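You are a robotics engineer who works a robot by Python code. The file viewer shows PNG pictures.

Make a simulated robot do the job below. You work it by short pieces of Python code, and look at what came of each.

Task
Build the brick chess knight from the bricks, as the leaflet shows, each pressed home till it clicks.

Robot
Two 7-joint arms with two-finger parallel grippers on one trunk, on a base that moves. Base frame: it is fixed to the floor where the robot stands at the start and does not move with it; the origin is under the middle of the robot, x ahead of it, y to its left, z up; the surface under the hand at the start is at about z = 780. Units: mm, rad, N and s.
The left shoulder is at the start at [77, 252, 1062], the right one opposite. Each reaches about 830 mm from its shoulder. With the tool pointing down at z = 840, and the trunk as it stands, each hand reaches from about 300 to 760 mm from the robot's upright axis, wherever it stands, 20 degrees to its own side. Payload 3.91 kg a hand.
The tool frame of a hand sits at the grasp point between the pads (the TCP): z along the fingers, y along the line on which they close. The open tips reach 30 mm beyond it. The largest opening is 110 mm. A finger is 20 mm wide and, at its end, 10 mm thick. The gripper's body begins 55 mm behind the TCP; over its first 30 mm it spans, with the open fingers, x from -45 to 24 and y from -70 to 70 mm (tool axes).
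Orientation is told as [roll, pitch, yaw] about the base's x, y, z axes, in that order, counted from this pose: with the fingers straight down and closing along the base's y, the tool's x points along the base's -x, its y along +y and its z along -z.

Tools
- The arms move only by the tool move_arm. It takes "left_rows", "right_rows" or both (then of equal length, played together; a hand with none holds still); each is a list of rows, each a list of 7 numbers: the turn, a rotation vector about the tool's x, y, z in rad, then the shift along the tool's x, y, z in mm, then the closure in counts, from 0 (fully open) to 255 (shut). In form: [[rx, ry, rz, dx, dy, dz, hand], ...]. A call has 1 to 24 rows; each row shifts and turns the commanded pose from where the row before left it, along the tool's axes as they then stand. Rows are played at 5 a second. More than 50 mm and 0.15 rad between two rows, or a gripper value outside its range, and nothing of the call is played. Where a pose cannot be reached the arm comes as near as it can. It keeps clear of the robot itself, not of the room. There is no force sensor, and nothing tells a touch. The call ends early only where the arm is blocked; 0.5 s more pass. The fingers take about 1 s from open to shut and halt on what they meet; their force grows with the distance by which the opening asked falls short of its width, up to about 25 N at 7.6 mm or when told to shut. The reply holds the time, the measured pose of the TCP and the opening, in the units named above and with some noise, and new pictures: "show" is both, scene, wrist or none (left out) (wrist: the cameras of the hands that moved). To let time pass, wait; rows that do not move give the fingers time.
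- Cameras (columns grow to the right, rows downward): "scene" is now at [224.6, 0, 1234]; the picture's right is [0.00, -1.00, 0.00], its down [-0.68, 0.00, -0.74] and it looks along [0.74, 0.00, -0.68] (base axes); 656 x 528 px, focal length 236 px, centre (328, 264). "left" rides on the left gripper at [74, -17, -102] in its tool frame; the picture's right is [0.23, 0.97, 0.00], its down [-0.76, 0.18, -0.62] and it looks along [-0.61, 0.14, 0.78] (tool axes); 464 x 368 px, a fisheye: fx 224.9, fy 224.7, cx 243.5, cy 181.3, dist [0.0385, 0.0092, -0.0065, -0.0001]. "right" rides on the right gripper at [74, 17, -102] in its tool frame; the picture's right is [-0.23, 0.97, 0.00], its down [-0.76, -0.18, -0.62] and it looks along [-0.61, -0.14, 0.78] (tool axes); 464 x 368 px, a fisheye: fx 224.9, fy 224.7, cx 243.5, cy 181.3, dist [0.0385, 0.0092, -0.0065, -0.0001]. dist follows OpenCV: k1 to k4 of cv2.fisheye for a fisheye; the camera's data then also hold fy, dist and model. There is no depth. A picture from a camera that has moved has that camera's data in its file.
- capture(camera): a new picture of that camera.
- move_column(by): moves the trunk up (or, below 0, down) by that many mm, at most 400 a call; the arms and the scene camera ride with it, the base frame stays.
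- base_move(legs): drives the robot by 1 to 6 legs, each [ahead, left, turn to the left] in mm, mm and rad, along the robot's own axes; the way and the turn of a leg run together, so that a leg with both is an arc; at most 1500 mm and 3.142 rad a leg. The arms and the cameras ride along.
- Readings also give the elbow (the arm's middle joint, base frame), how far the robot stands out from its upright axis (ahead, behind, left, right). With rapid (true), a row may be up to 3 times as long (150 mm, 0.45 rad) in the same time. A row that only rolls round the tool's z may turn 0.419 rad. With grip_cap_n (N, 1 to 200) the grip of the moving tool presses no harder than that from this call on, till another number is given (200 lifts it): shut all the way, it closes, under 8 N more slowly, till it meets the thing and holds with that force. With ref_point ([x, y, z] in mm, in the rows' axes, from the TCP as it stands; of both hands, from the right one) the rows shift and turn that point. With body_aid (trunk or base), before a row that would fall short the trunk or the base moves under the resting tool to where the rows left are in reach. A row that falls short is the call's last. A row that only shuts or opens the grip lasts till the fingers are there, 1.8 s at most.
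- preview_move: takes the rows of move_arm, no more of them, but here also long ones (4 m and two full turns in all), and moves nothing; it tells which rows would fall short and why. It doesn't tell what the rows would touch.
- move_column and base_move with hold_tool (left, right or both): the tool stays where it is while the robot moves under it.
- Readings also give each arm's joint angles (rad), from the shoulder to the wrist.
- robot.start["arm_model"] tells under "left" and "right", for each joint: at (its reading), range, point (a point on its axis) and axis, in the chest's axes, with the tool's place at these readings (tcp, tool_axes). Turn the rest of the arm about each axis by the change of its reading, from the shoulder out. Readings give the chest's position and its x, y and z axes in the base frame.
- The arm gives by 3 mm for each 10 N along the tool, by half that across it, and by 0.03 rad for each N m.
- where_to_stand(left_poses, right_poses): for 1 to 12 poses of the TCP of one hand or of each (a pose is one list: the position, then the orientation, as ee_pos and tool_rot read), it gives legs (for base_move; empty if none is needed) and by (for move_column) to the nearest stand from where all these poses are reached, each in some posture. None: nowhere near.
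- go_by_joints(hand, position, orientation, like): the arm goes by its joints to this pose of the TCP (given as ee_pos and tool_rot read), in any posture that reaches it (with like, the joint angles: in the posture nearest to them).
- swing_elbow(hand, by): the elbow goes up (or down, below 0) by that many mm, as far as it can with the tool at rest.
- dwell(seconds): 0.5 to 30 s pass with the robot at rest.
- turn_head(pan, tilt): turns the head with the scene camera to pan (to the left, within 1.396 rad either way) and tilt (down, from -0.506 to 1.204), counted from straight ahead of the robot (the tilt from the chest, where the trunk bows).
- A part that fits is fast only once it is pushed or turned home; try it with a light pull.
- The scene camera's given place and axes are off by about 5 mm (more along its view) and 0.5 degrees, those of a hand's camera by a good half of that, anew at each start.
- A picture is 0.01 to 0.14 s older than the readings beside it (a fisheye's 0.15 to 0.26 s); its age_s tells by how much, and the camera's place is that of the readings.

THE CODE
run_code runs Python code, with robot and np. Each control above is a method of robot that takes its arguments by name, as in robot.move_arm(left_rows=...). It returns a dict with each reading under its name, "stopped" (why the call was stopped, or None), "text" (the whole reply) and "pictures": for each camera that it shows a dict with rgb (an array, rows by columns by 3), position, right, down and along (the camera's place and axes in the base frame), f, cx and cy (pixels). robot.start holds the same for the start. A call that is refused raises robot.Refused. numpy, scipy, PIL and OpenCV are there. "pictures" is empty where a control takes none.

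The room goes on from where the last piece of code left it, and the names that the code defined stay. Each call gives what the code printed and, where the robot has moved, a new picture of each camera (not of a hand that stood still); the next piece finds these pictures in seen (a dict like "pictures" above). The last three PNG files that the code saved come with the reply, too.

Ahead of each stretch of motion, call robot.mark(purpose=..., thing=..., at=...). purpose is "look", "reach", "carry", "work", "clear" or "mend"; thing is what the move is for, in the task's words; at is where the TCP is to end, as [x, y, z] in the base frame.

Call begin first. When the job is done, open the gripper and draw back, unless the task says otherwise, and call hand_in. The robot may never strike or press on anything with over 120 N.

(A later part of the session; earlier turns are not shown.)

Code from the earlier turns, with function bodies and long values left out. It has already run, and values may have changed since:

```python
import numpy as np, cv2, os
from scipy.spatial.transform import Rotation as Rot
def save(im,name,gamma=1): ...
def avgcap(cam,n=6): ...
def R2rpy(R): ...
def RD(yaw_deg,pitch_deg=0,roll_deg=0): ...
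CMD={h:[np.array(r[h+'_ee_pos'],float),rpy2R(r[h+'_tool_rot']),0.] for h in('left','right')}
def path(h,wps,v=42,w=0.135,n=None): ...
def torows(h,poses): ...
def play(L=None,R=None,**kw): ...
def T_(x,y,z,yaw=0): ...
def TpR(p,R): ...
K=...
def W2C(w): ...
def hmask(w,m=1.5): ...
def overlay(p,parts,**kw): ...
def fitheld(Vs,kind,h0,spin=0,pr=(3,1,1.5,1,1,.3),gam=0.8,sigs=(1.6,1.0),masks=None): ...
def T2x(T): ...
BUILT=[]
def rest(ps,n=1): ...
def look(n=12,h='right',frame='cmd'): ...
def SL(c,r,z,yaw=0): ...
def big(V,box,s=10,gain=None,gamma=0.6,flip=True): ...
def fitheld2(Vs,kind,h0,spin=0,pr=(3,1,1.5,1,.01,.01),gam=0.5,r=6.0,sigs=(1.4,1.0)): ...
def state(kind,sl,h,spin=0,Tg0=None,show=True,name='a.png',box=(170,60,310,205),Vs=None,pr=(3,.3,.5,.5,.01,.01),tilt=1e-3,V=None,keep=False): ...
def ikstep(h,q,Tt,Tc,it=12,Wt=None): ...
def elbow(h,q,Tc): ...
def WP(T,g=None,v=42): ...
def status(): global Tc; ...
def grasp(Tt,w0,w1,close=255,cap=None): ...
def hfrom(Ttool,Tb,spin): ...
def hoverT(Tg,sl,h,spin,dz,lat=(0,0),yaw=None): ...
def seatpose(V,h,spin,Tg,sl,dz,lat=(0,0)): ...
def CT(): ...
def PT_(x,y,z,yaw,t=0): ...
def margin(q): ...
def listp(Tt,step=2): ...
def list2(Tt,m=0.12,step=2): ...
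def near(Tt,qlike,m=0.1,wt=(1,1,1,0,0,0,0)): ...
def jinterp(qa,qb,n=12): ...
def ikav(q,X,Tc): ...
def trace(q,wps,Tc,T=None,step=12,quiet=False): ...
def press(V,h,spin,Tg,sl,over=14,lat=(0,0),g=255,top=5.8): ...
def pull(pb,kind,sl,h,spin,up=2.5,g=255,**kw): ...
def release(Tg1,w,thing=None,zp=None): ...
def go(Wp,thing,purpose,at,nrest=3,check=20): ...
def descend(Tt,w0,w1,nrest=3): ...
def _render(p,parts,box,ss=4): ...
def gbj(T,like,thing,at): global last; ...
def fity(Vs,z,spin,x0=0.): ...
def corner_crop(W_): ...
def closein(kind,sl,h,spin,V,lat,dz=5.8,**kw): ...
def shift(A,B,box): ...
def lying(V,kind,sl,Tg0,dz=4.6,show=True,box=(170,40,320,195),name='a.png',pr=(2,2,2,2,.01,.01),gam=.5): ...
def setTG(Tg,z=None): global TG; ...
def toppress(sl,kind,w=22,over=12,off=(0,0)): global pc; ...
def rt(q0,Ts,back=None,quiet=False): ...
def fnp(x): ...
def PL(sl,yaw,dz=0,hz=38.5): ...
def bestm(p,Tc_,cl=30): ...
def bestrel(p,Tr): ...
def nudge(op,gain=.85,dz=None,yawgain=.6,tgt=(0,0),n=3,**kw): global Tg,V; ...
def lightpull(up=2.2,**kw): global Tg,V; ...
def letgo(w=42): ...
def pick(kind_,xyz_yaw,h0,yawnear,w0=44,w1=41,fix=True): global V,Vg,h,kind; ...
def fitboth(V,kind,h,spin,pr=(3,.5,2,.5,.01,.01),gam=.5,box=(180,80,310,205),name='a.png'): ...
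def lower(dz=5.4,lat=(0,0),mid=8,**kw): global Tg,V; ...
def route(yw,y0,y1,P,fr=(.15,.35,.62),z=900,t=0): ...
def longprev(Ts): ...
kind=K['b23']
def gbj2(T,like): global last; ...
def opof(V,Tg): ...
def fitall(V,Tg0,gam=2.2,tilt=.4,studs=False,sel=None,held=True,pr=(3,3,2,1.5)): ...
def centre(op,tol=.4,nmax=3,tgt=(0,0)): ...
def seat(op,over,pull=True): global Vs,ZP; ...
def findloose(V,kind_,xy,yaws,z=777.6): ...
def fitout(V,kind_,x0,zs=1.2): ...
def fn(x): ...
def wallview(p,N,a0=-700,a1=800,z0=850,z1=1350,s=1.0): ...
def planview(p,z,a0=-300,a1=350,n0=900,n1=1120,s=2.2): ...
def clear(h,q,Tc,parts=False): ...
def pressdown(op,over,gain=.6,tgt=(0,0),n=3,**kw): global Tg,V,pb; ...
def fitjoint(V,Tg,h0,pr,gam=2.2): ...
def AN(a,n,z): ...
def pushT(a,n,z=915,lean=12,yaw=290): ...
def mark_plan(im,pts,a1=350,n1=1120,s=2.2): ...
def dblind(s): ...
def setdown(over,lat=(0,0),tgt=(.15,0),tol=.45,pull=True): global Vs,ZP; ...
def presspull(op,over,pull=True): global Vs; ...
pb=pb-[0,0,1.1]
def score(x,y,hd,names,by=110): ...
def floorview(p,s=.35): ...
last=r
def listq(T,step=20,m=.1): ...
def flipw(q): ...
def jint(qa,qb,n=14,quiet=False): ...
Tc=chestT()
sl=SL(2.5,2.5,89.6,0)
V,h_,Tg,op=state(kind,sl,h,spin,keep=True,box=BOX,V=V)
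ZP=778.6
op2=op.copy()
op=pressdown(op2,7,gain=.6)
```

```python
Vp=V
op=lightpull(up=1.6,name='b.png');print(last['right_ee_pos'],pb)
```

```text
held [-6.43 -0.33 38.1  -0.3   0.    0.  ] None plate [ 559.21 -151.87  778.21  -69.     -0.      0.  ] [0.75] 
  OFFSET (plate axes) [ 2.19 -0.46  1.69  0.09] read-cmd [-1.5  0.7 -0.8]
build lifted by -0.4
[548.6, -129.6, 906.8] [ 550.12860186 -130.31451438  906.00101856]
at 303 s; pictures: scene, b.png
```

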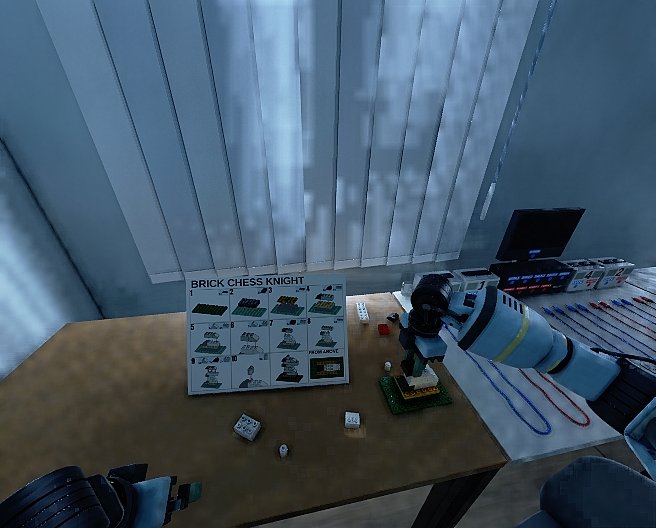

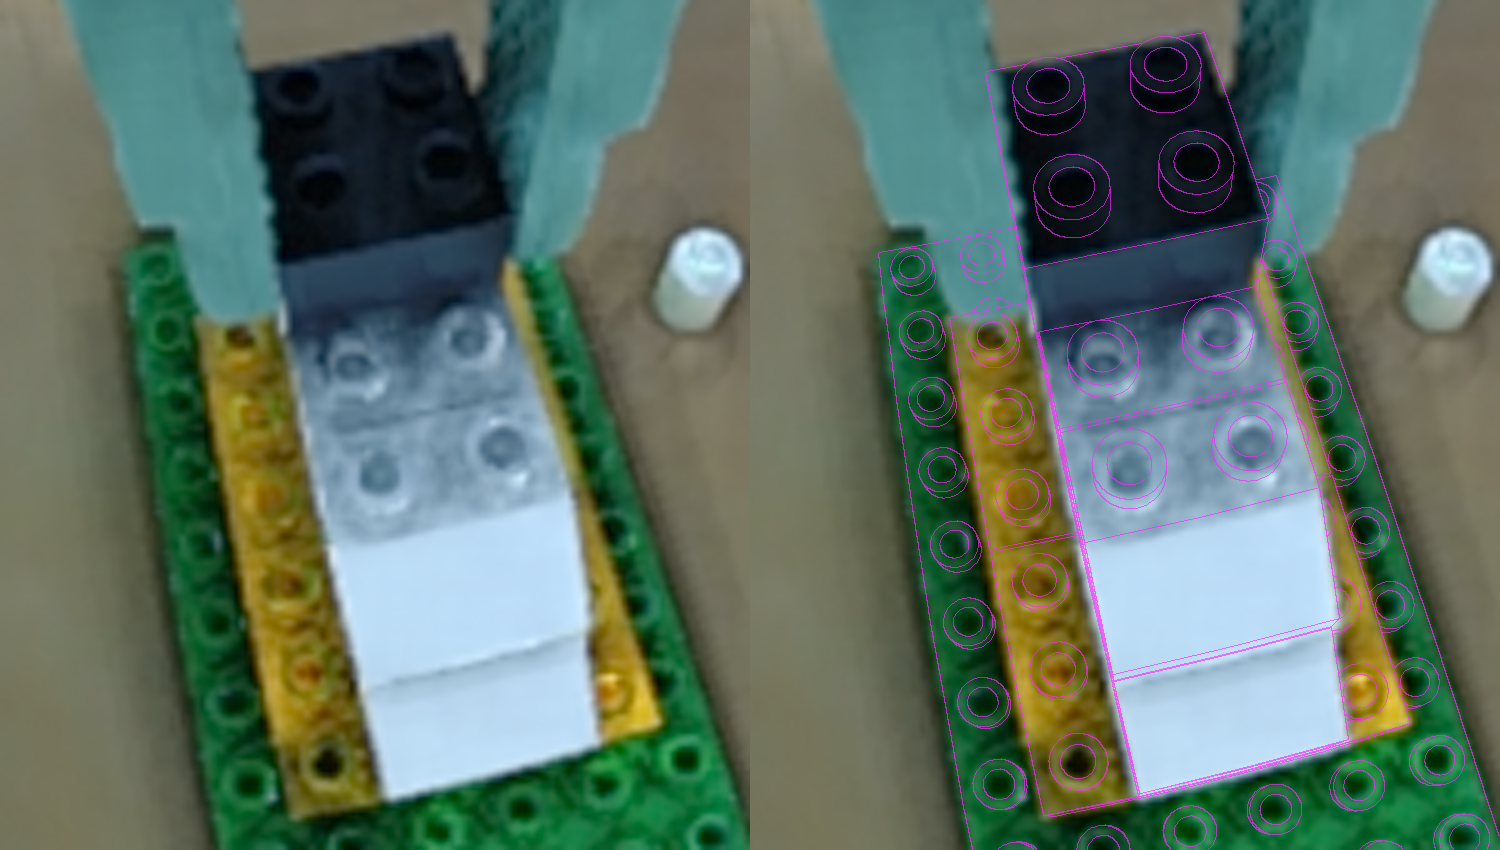

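```python
for Vx,z in ((Vp,770.8),(V,778.2)):
    T0_=T_(Tg[0,3],Tg[1,3],z,T2x(Tg)[3])
    Tx,x,sd,q=fitall(Vx,T0_,gam=.5,tilt=2.,studs=True);print(x.round(2),sd.round(2),q,'off',opof(Vx,Tx).round(2))
    Tx,x,sd,q=fitall(Vx,T0_,gam=2.2,tilt=2.);print(x.round(2),sd.round(2),q,'off',opof(Vx,Tx).round(2))
a=np.hstack([big(Vx,(200,70,290,190),s=8) for Vx in (Vp,V)]);save(a,'a.png')
s=avgcap('scene',10);save(big(s,(365,340,465,425),s=10,flip=False),'c.png')
```

```text
[ 558.95 -153.05  771.56  -68.75   -0.22    0.37] [0.06 0.05 0.22 0.05 0.06 0.08] [0.79] off [ 0.59 -0.01 -0.46 -0.15 -0.22  0.37]
[ 558.77 -153.23  769.42  -68.72   -0.45   -0.15] [0.04 0.05 0.11 0.04 0.03 0.04] [0.93] off [ 1.32 -0.14  1.96 -0.18 -0.45 -0.15]
[ 558.64 -151.72  779.4   -68.75   -0.27    1.12] [0.05 0.05 0.09 0.05 0.06 0.08] [0.79] off [ 0.78 -0.29 -0.09 -0.15 -0.27  1.12]
[ 558.67 -151.9   778.24  -68.83   -0.15    0.83] [0.04 0.04 0.08 0.04 0.03 0.04] [0.94] off [ 1.04 -0.11  1.23 -0.08 -0.15  0.83]
at 303 s; pictures: a.png, c.png
```

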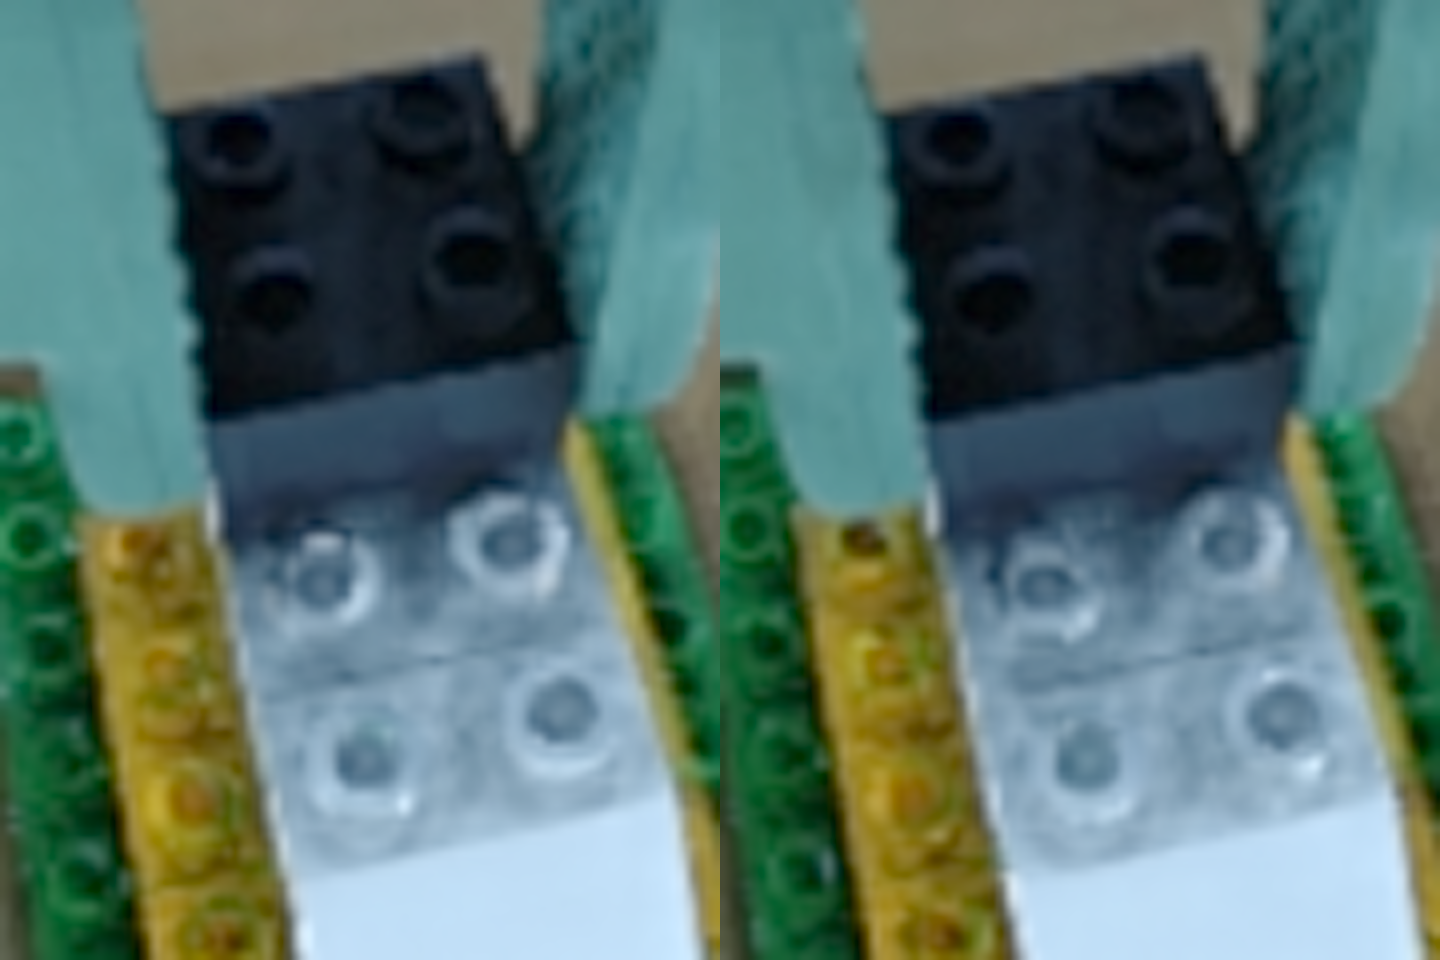

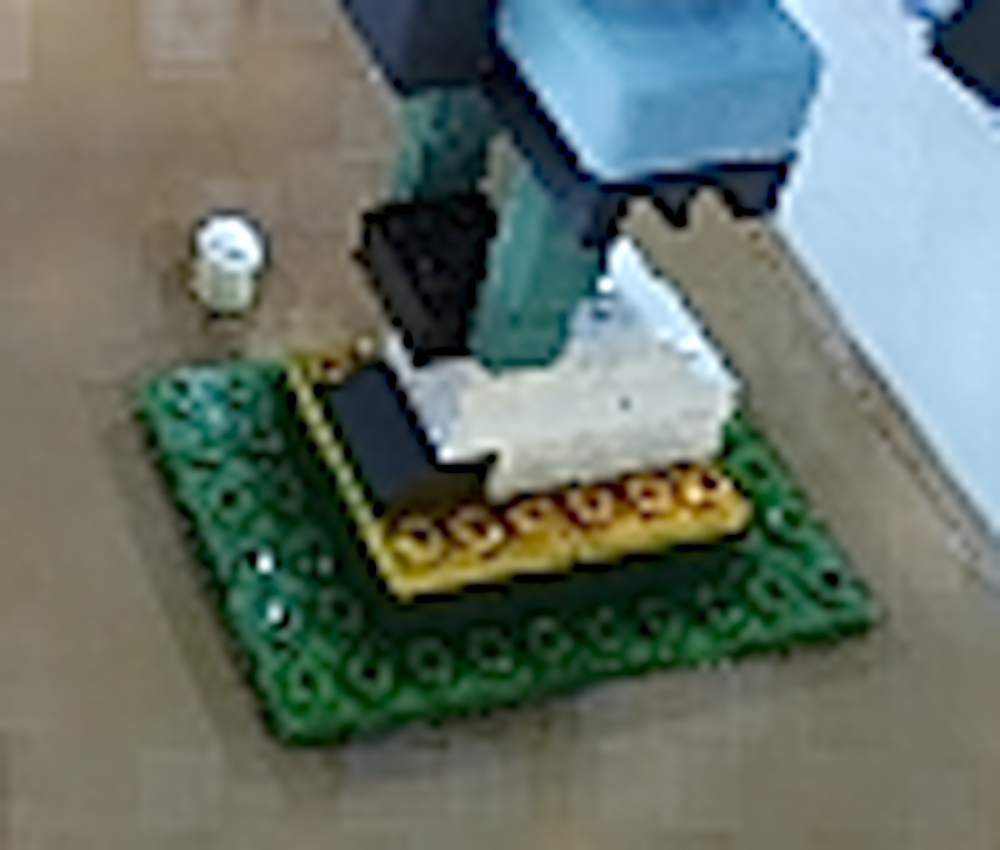

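```python
BUILT.append(('k22',kind,sl.copy()));TG=T_(559.1,-153.1,776.9,-68.9)
print(last['left_ee_pos'],np.degrees(last['left_tool_rot']).round(1),last['left_joint angles'],last['left_elbow'],CMD['left'])
q0=last['right_joint angles']
for yaw in (77,257):
    print(yaw)
    if yaw==77: W=[PT_(549,-130,950,111),PT_(440,-40,950,100),PT_(370,100,915,88),PT_(392,239,864,77),PT_(392,239,815,77)]
    else: W=[PT_(549,-130,950,111),PT_(440,-40,950,160),PT_(350,100,915,215),PT_(392,239,864,257),PT_(392,239,815,257)]
    trace(q0,W,Tc)
```

```text
[222.5, 294.4, 889.7] [  0.4 -22.2  22.1] [0.836, 0.552, -0.721, 2.337, -2.639, 1.909, -2.292] [-75.6, 403.3, 918.3] [array([222.1, 295.1, 887.4]), array([[-0.85721027, -0.38112057,  0.34632019],
       [-0.35035804,  0.92449566,  0.15018993],
       [-0.37741198,  0.00740828, -0.92601583]]), 0.0]
77
  to [ 549. -130.  950.] arm 183 hand 117 j6 0.22 err 0.000 dq 0.07 [ 1.34  1.06 -0.86  1.86 -1.82  1.78  2.4 ] E [ 411. -400. 1082.]
  to [440. -40. 950.] arm 195 hand 120 j7 0.00 err 0.019 dq 0.06 [ 1.35  0.83 -0.92  2.11 -1.85  1.9   3.  ] E [ 427. -334. 1047.]
  to [370. 100. 915.] arm 220 hand 130 j6 0.00 err 0.246 dq 0.13 [ 1.11  0.18 -0.75  1.92 -2.41  2.01  3.  ] E [ 353. -156.  937.]
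  to [392. 239. 864.] arm 159 hand 69 j6 0.00 err 0.220 dq 0.07 [ 1.15 -0.25 -0.6   1.23 -2.86  1.98  3.  ] E [288. -36. 959.]
  to [392. 239. 815.] arm 135 hand 49 j5 0.00 err 0.037 dq 0.03 [ 1.12 -0.23 -0.63  1.15 -2.86  1.85  3.  ] E [283. -44. 948.]
257
  to [ 549. -130.  950.] arm 183 hand 117 j6 0.22 err 0.000 dq 0.07 [ 1.34  1.06 -0.86  1.86 -1.82  1.78  2.4 ] E [ 411. -400. 1082.]
  to [440. -40. 950.] arm 195 hand 114 j6 0.22 err 0.000 dq 0.03 [ 1.5   0.9  -1.12  2.11 -1.78  1.78  2.01] E [ 437. -343. 1082.]
  to [350. 100. 915.] arm 226 hand 145 j6 0.22 err 0.000 dq 0.05 [ 1.57  0.44 -1.33  1.95 -1.89  1.76  1.36] E [ 442. -191. 1057.]
  to [392. 239. 864.] arm 159 hand 68 j6 0.27 err 0.000 dq 0.09 [ 1.64  0.05 -1.45  1.23 -1.91  1.55  0.35] E [ 401.  -69. 1070.]
  to [392. 239. 815.] arm 135 hand 47 j2 0.43 err 0.000 dq 0.02 [ 1.58  0.03 -1.49  1.15 -1.96  1.47  0.31] E [ 390.  -67. 1048.]
at 303 s; pictures: none, as the robot has not moved
```

```python
Rl=Rot.from_euler('z',35,degrees=True).as_matrix()@CMD['left'][1]
for pl in [(90,470,990),(100,480,960),(130,470,1000)]:
    Lp=path('left',[(pl,Rl,0,30)])
    o=robot.preview_move(left_rows=torows('left',Lp)[:24]);print(pl,len(Lp),o['text'])
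    q=np.array(last['left_joint angles'])
    for r_ in Lp: q,e=ikstep('left',q,TpR(r_[0],r_[1]),Tc)
    print(q.round(2),e,elbow('left',q,Tc).round())
```

```text
(90, 470, 990) 9 every row is in reach
[ 0.62  1.02 -0.02  2.45 -2.19  2.01 -1.98] 0.00011937761976278214 [-206.  475. 1011.]
(100, 480, 960) 8 every row is in reach
[ 0.56  0.94 -0.03  2.39 -2.33  1.97 -2.08] 5.471897388394986e-06 [-203.  458.  984.]
(130, 470, 1000) 8 every row is in reach
[ 0.9   1.01 -0.29  2.35 -2.18  2.01 -1.92] 0.0011393380800246893 [-164.  493. 1026.]
at 303 s; pictures: scene
```

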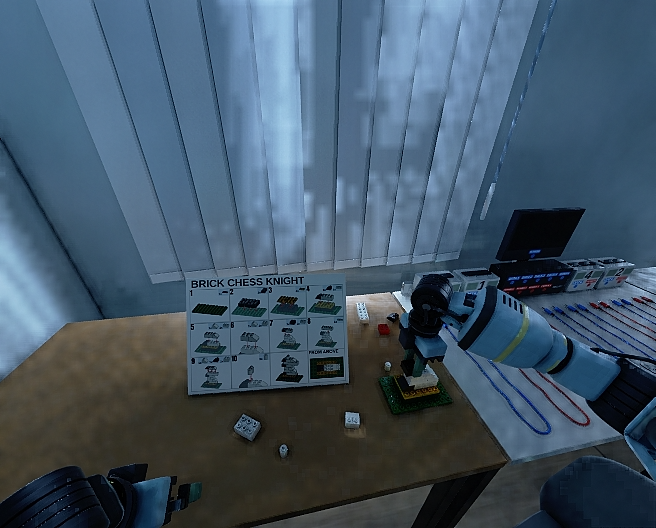

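```python
Lp=path('left',[((120,480,990),RD(57,-38),0,30)])
o=robot.preview_move(left_rows=torows('left',Lp)[:24]);print(len(Lp),o['text'])
q=np.array(last['left_joint angles'])
for r_ in Lp: q,e=ikstep('left',q,TpR(r_[0],r_[1]),Tc)
print(q.round(2),e,elbow('left',q,Tc).round())
assert 'every row' in o['text']
pn,Rn=letgo()
THING='white 2x3 brick'
Wp=[(TpR(pn+[0,0,16],Rn),W2C(44),20),(TpR(pn+[-5,4,38],Rn),W2C(46),30),(PT_(440,-30,945,160),W2C(48),44),(PT_(362,110,912,215),W2C(48),44),(PT_(388,232,862,257),W2C(48),44)]
q=trace(last['right_joint angles'],[w[0] for w in Wp],Tc)
Rp=path('right',[WP(*w) for w in Wp],w=0.148);print(len(Rp))
o=robot.preview_move(right_rows=torows('right',Rp)[:24]);print(o['text'])
if 'every row' in o['text'] and trace.worst[0]>40:
    robot.mark(purpose='reach',thing=THING,at=[388.,232.,816.])
    play(L=Lp,R=rest(Rp,3));status()
    V=look(16)
    x,ov=findloose(V,K['b23'],(390,240),[77,65,90],z=776.8)
    x=fitout(V,K['b23'],[x[0],x[1],776.8,x[2]])
    save(overlay(V,[('o',K['b23'],T_(*x))],s=8),'a.png')
    print(V['read'][:3,3]-V['cmd'][:3,3])
```

```text
8 every row is in reach
[ 0.59  0.96 -0.11  2.5  -2.57  1.89 -2.04] 3.0309882476390996e-06 [-201.  463.  990.]
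  to [ 550. -130.  922.] arm 180 hand 114 j6 0.23 err 0.000 dq 0.02 [ 1.22  1.02 -0.78  1.84 -1.9   1.77  2.36] E [ 404. -397. 1059.]
  to [ 545. -126.  944.] arm 187 hand 119 j6 0.22 err 0.000 dq 0.05 [ 1.31  1.05 -0.85  1.87 -1.83  1.78  2.4 ] E [ 410. -398. 1076.]
  to [440. -30. 945.] arm 191 hand 109 j6 0.22 err 0.000 dq 0.03 [ 1.49  0.86 -1.11  2.09 -1.8   1.79  2.01] E [ 438. -333. 1076.]
  to [362. 110. 912.] arm 219 hand 140 j6 0.23 err 0.000 dq 0.05 [ 1.58  0.42 -1.34  1.89 -1.89  1.74  1.32] E [ 442. -185. 1059.]
  to [388. 232. 862.] arm 163 hand 72 j6 0.28 err 0.000 dq 0.09 [ 1.64  0.08 -1.46  1.28 -1.91  1.55  0.37] E [ 404.  -76. 1068.]
20
every row is in reach
left t 307.9 pos [119.7 480.2 990.8] err [-0.3  0.2  0.8] rpy [ -0.2 -38.1  57.1] rerr [-0.01 -0.21 -0.02] w 109.8 q [0.908, 1.337, -0.576, 2.501, -2.398, 1.632, -1.702]
right t 307.9 pos [387.1 230.7 863.1] err [-0.9 -1.3  1.1] rpy [   0.2   -0.1 -102.9] rerr [-0.16 -0.2   0.1 ] w 47.5 q [1.642, 0.079, -1.466, 1.281, -1.908, 1.553, 0.372]
clear arm 163 hand 72 chest [-10.5, -30.6, 1181.7] Lelbow along 551 fk-read [ 1.3  0.9 -0.4]
[(0.85, [390.7, 236.4, 77.3]), (0.85, [390.7, 236.4, 77.4]), (0.85, [390.7, 236.4, 77.4])]
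linear outline [390.49 236.04 775.57  77.33] [0.06 0.1  0.26 0.14] [0.81]
[-0.9 -1.3  1.1]
at 308 s; pictures: scene, right, left, a.png
```

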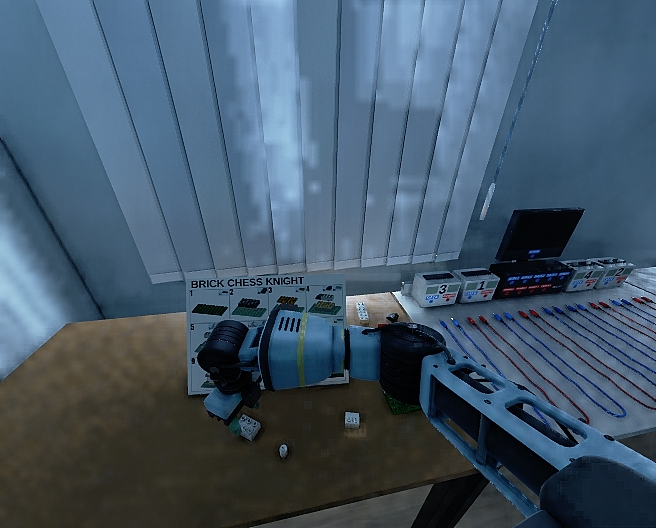

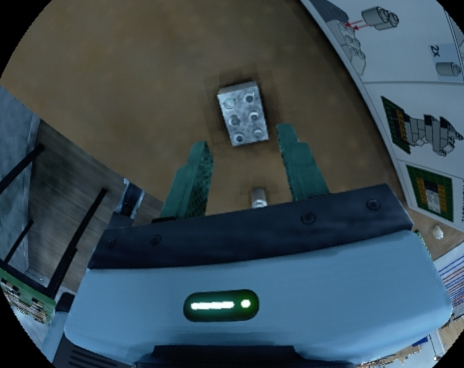

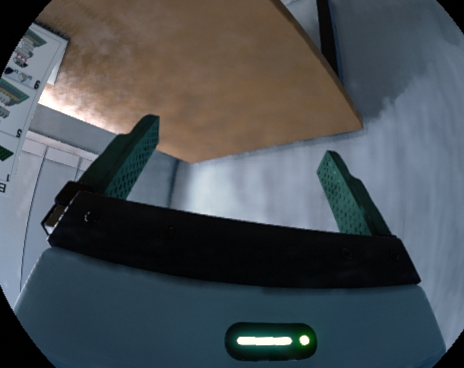

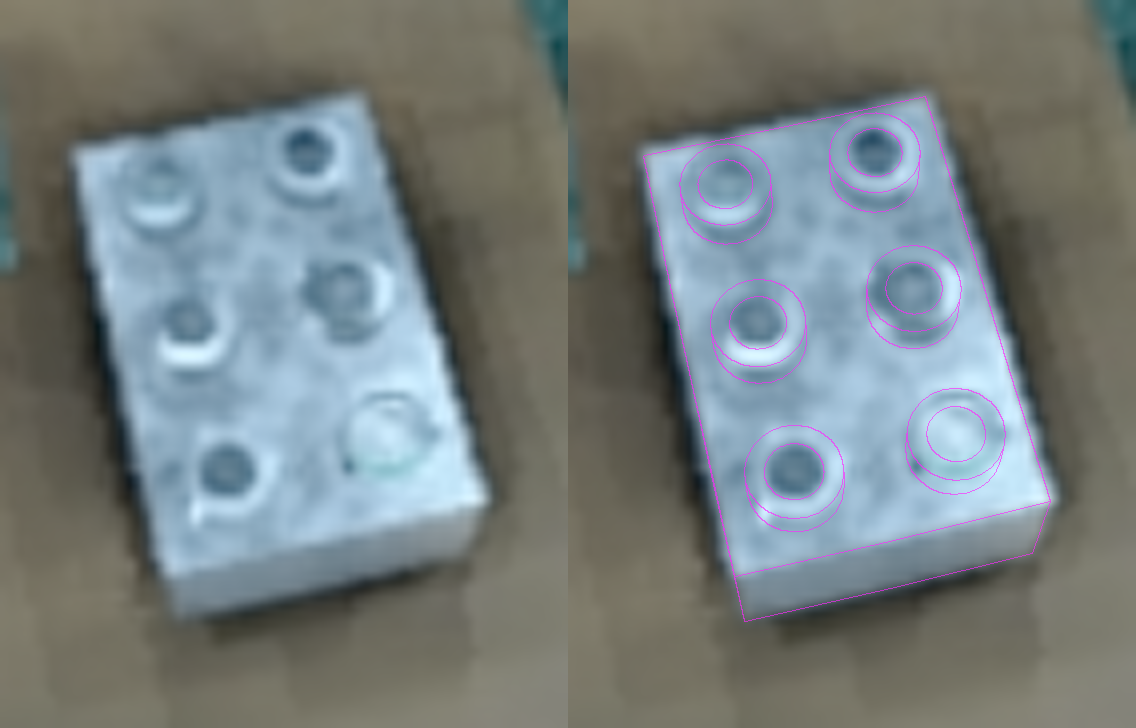

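```python
spin=0;sl=SL(5,2.5,89.6,0)
hh,hb=pick(K['b23'],(389.9,235.2,776.7,257.35),[-8,-.35,38.5,0,0,0],257)
```

```text
right t 309.1 pos [390.8 242.9 814.6] err [-1.2 -0.  -0.6] rpy [   0.1   -0.1 -102.4] rerr [-0.14 -0.09  0.21] w 40.7 q [1.583, 0.017, -1.506, 1.131, -1.948, 1.461, 0.297]
right t 310.1 pos [390.8 242.9 814.5] err [-1.2 -0.  -0.7] rpy [   0.2   -0.2 -103. ] rerr [-0.21 -0.13 -0.31] w 30.8 q [1.583, 0.017, -1.506, 1.131, -1.948, 1.463, 0.305]
clear arm 135 hand 47 chest [-10.5, -30.5, 1181.6] Lelbow along 551 fk-read [ 0.2 -0.1 -0.3]
studs [-4.5  -0.43 33.79  0.82] [0.54 0.16 0.81 0.33] [0.52] outline [-6.2  -0.57 36.7   0.4 ] [0.28 0.13 0.48 0.27] [0.6]
at 310 s; pictures: scene, right, a.png
```

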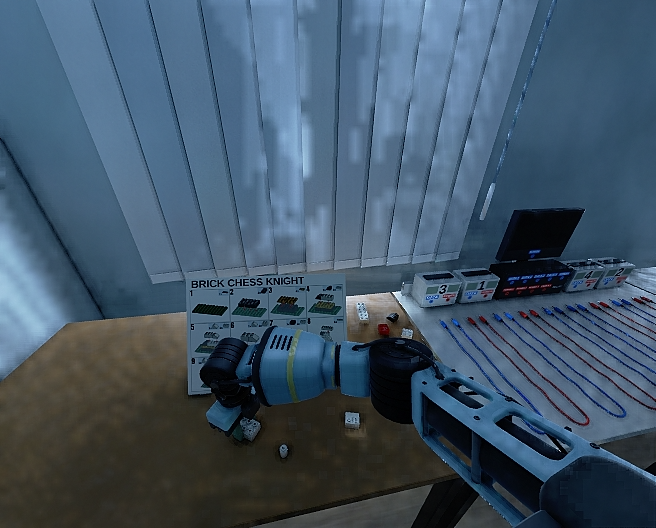

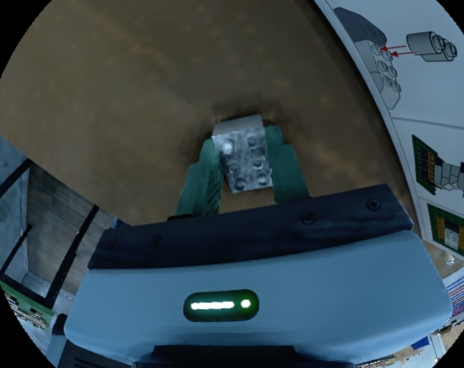

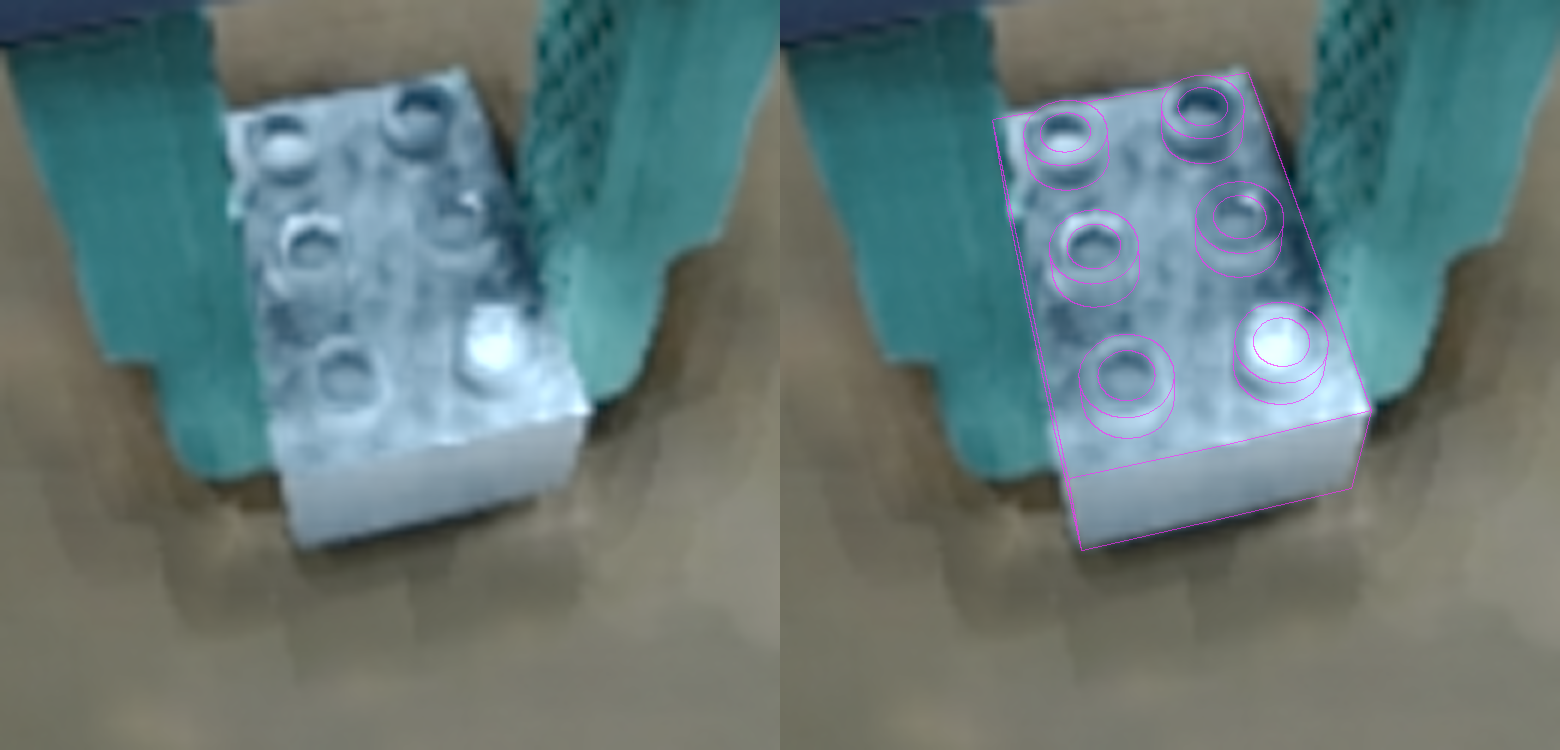

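```python
h,sd,q=fitheld([V],kind,[-6.9,-.5,37.6,.2,0,0],spin,pr=(3,.5,.05,.5,.01,.01),gam=2.2,masks=[hmask(V['w'],m=.8)],sigs=(1.4,1.0));print(h.round(2),q)
Th=hoverT(TG,sl,h,spin,12,(5,0),yaw=291);p=Th[:3,3];print(p,np.degrees(R2rpy(Th[:3,:3])))
go([(PT_(386,235,852,258),255,36),(PT_(362,110,915,268),255,44),(PT_(440,-70,944,282),255,44),(TpR(p+[-16,-2,26],RD(290)),255,42),(TpR(p+[0,0,10],Th[:3,:3]),255,24),(Th,255,10)],THING,'carry',p-[0,0,12])
V=look(20)
hb,sd,q=fitheld([V],kind,h,spin,pr=(3,.5,.05,.5,.01,.01),gam=2.2,masks=[hmask(V['w'],m=.8)],sigs=(1.4,1.0));print(hb.round(2),q)
hh,sd,q=fitheld2([V],kind,h,spin,pr=(3,.5,.05,.5,.01,.01),gam=.5);print(hh.round(2),q)
BOX=(170,40,320,205)
V,h_,Tg,op=state(kind,sl,h,spin,keep=True,box=BOX,V=V)
```

```text
[-6.79 -0.75 37.6   0.36 -0.   -0.  ] [0.6]
[ 562.07936525 -158.60908752  916.09707976] [ -0.00011428   0.00060244 -69.26397582]
sim worst clear 52 margin 0.34 err 0.000 dq 0.07 q6min 1.49 [ 1.65  1.2  -1.37  1.81 -1.71  1.5  -0.79]
right t 314.2 pos [ 562.8 -158.4  915.8] err [ 0.7  0.2 -0.3] rpy [ -0.1  -0.3 -69.4] rerr [-0.34 -0.07 -0.18] w 30.8 q [1.66, 1.197, -1.384, 1.815, -1.71, 1.499, -0.789]
clear arm 198 hand 134 chest [-10.5, -31.3, 1181.7] Lelbow along 551 fk-read [-0.4 -1.8  0.9]
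[-7.04 -0.51 37.59  0.7  -0.    0.  ] [0.42]
[-6.81 -0.4  37.59  0.61 -0.    0.  ] [0.52]
held [-6.79 -0.75 37.6   0.36 -0.   -0.  ] None plate [ 559.22 -153.66  778.22  -68.64    0.     -0.  ] [0.74] 
  OFFSET (plate axes) [ 4.43  0.03 10.68 -0.26] read-cmd [ 0.7  0.2 -0.3]
at 314 s; pictures: scene, right, a.png
```

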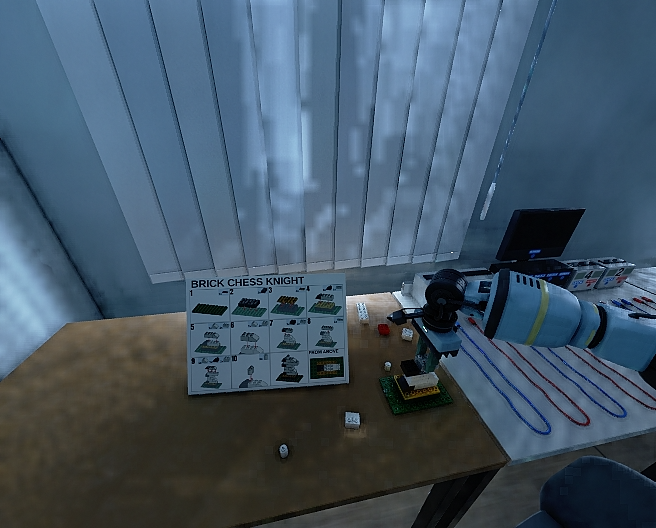

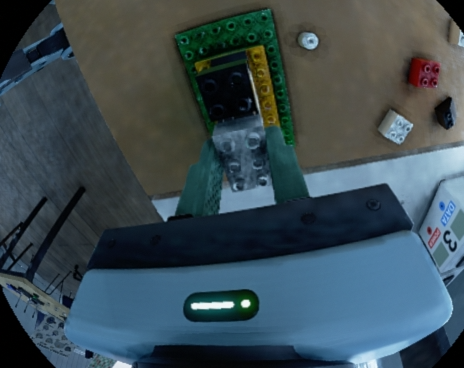

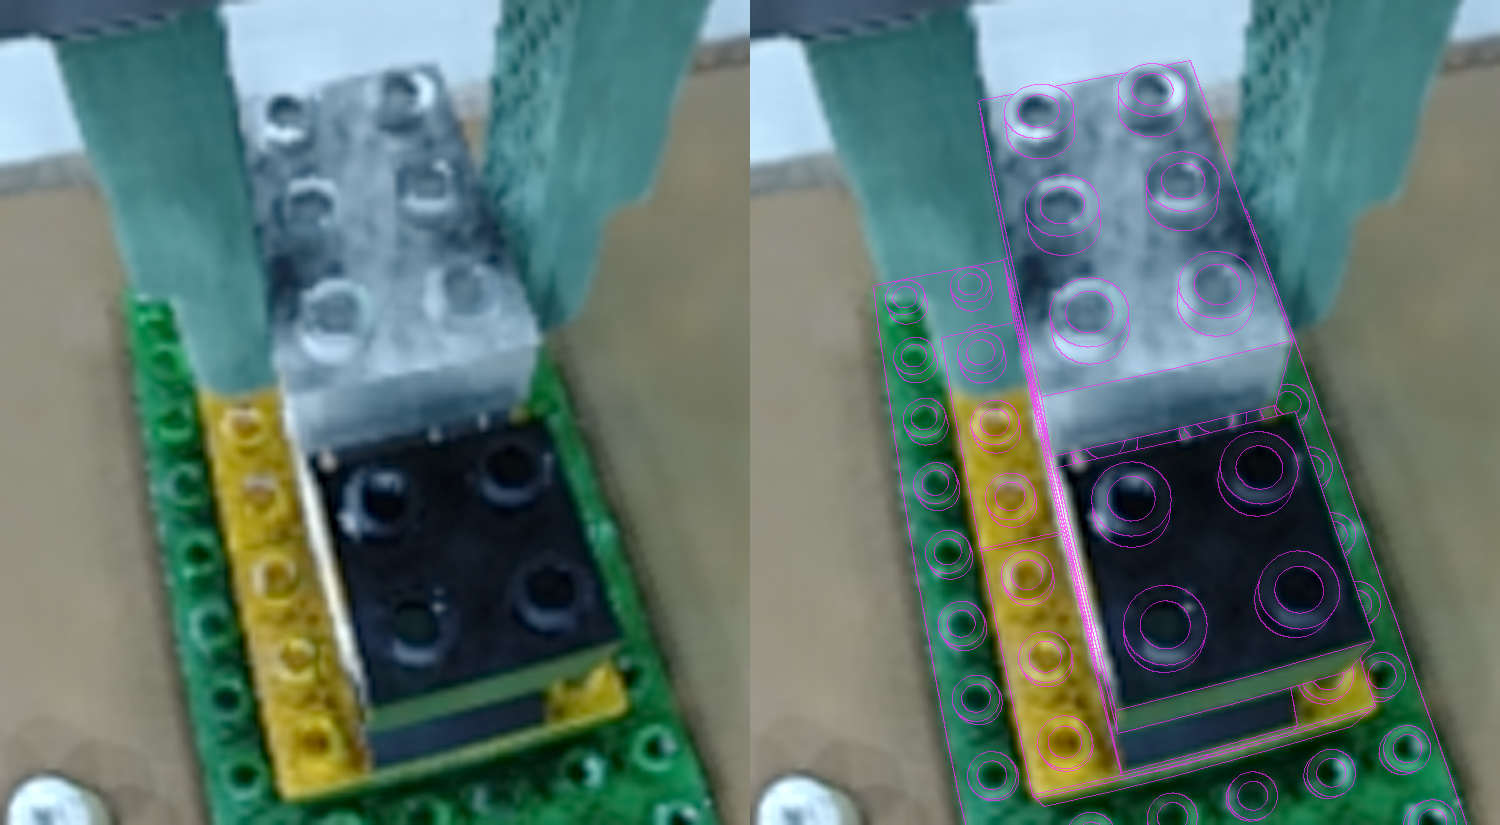

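```python
h=np.array([-6.88,-.48,37.6,.5,0,0]);ZP=777.8;print(setTG(Tg))
op=lower(5.6,(0.2,0))
```

```text
[ 559.24 -153.79  777.8   -68.64]
right t 315.3 pos [ 560.2 -154.6  911.1] err [-0.   0.2  0.5] rpy [ -0.1  -0.3 -69.4] rerr [-0.34 -0.07 -0.31] w 30.8 q [1.649, 1.187, -1.388, 1.817, -1.719, 1.491, -0.777]
held [-6.88 -0.48 37.6   0.5   0.    0.  ] None plate [ 559.28 -153.74  777.86  -68.25    0.     -0.  ] [0.75] 
  OFFSET (plate axes) [ 0.23 -0.12  5.54 -0.38] read-cmd [-0.   0.2  0.5]
at 315 s; pictures: scene, right, a.png
```

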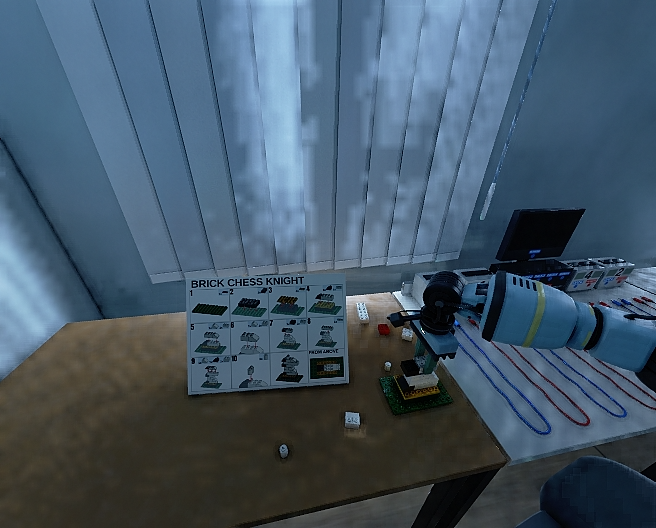

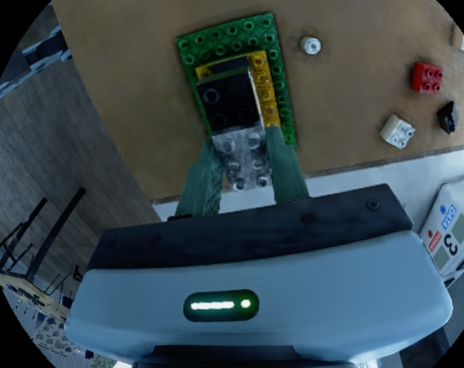

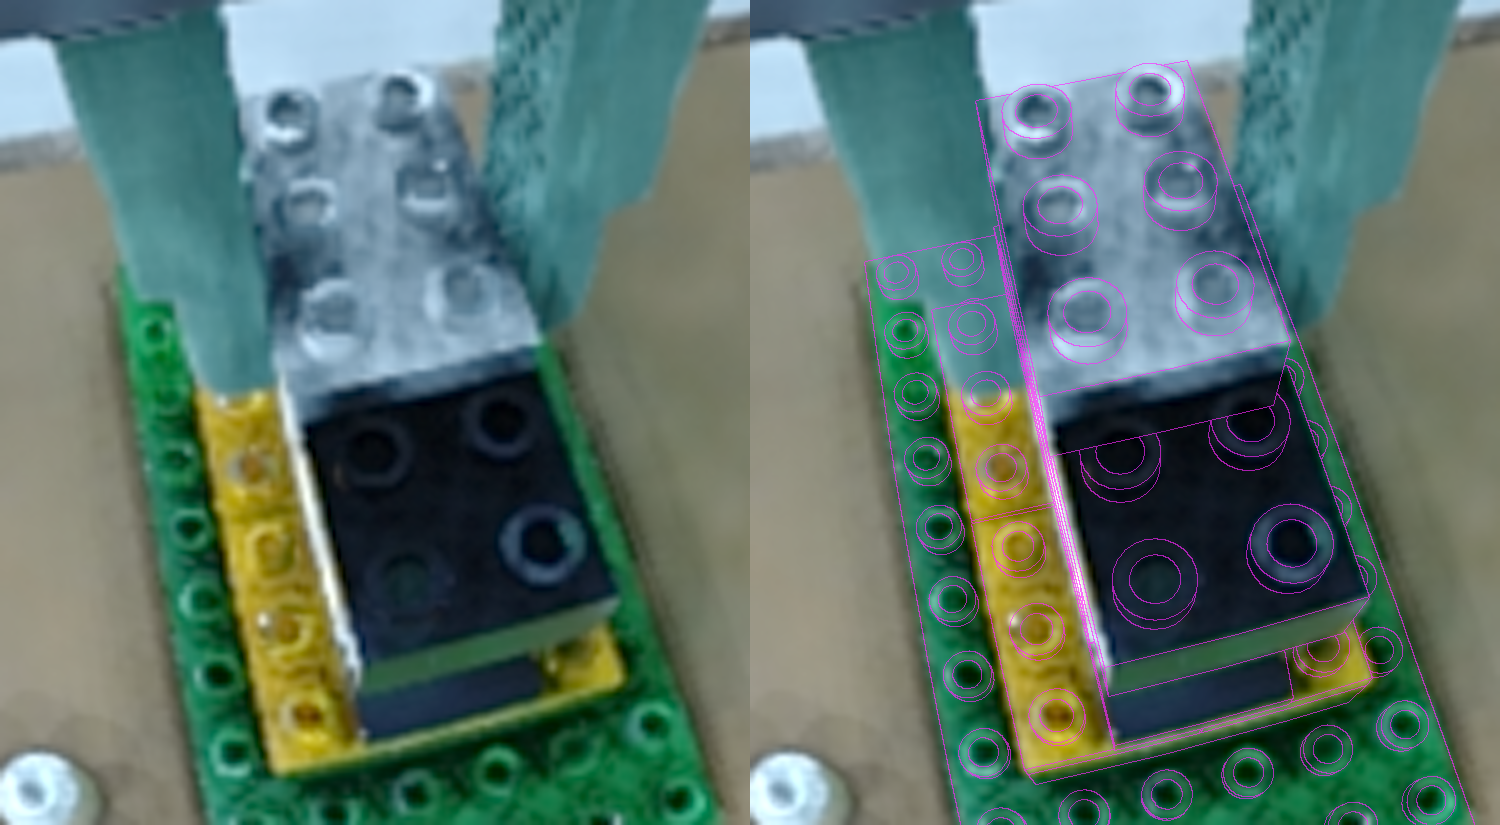

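```python
ZP=Tg[2,3];tgt=(.1,0)
op=nudge(op,gain=.7,dz=2.8,tgt=tgt,yawgain=.4)
if np.abs(op[:2]-tgt).max()<=.5: op=presspull(op,9)
```

```text
right t 316.2 pos [ 561.1 -155.4  908.6] err [ 0.9 -0.7  0.7] rpy [  0.1   0.  -69.2] rerr [ 0.04 -0.11 -0.17] w 30.8 q [1.644, 1.189, -1.389, 1.815, -1.719, 1.48, -0.785]
held [-6.88 -0.48 37.6   0.5   0.    0.  ] None plate [ 559.7  -153.87  776.12  -68.45    0.     -0.  ] [0.73] 
  OFFSET (plate axes) [-0.14 -0.34  4.54 -0.04] read-cmd [ 0.9 -0.7  0.7]
right t 317.7 pos [ 559.9 -155.5  903.3] err [-0.3 -0.8  7.2] rpy [  0.3  -0.2 -69. ] rerr [-0.11 -0.35 -0.06] w 30.8 q [1.635, 1.183, -1.389, 1.808, -1.728, 1.473, -0.785]
held [-6.88 -0.48 37.6   0.5   0.    0.  ] None plate [ 559.48 -153.78  768.37  -68.43    0.     -0.  ] [0.71] 
  OFFSET (plate axes) [ 0.03 -0.18  0.49 -0.06] read-cmd [-0.3 -0.8  7.2]
studs [-5.47 -0.04 35.67  0.43] [0.48 0.13 0.69 0.31] [0.48] outline [-5.81 -0.06 35.91  0.48] [0.32 0.07 0.46 0.21] [0.43]
w 30.8
held [-6.88 -0.48 37.6   0.5   0.    0.  ] None plate [ 559.53 -153.78  779.34  -68.43   -0.     -0.  ] [0.71] 
  OFFSET (plate axes) [ 0.01 -0.22  0.72 -0.06] read-cmd [ 0.5 -0.5 -0.4]
build lifted by 1.5
at 319 s; pictures: scene, right, a.png, b.png
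```

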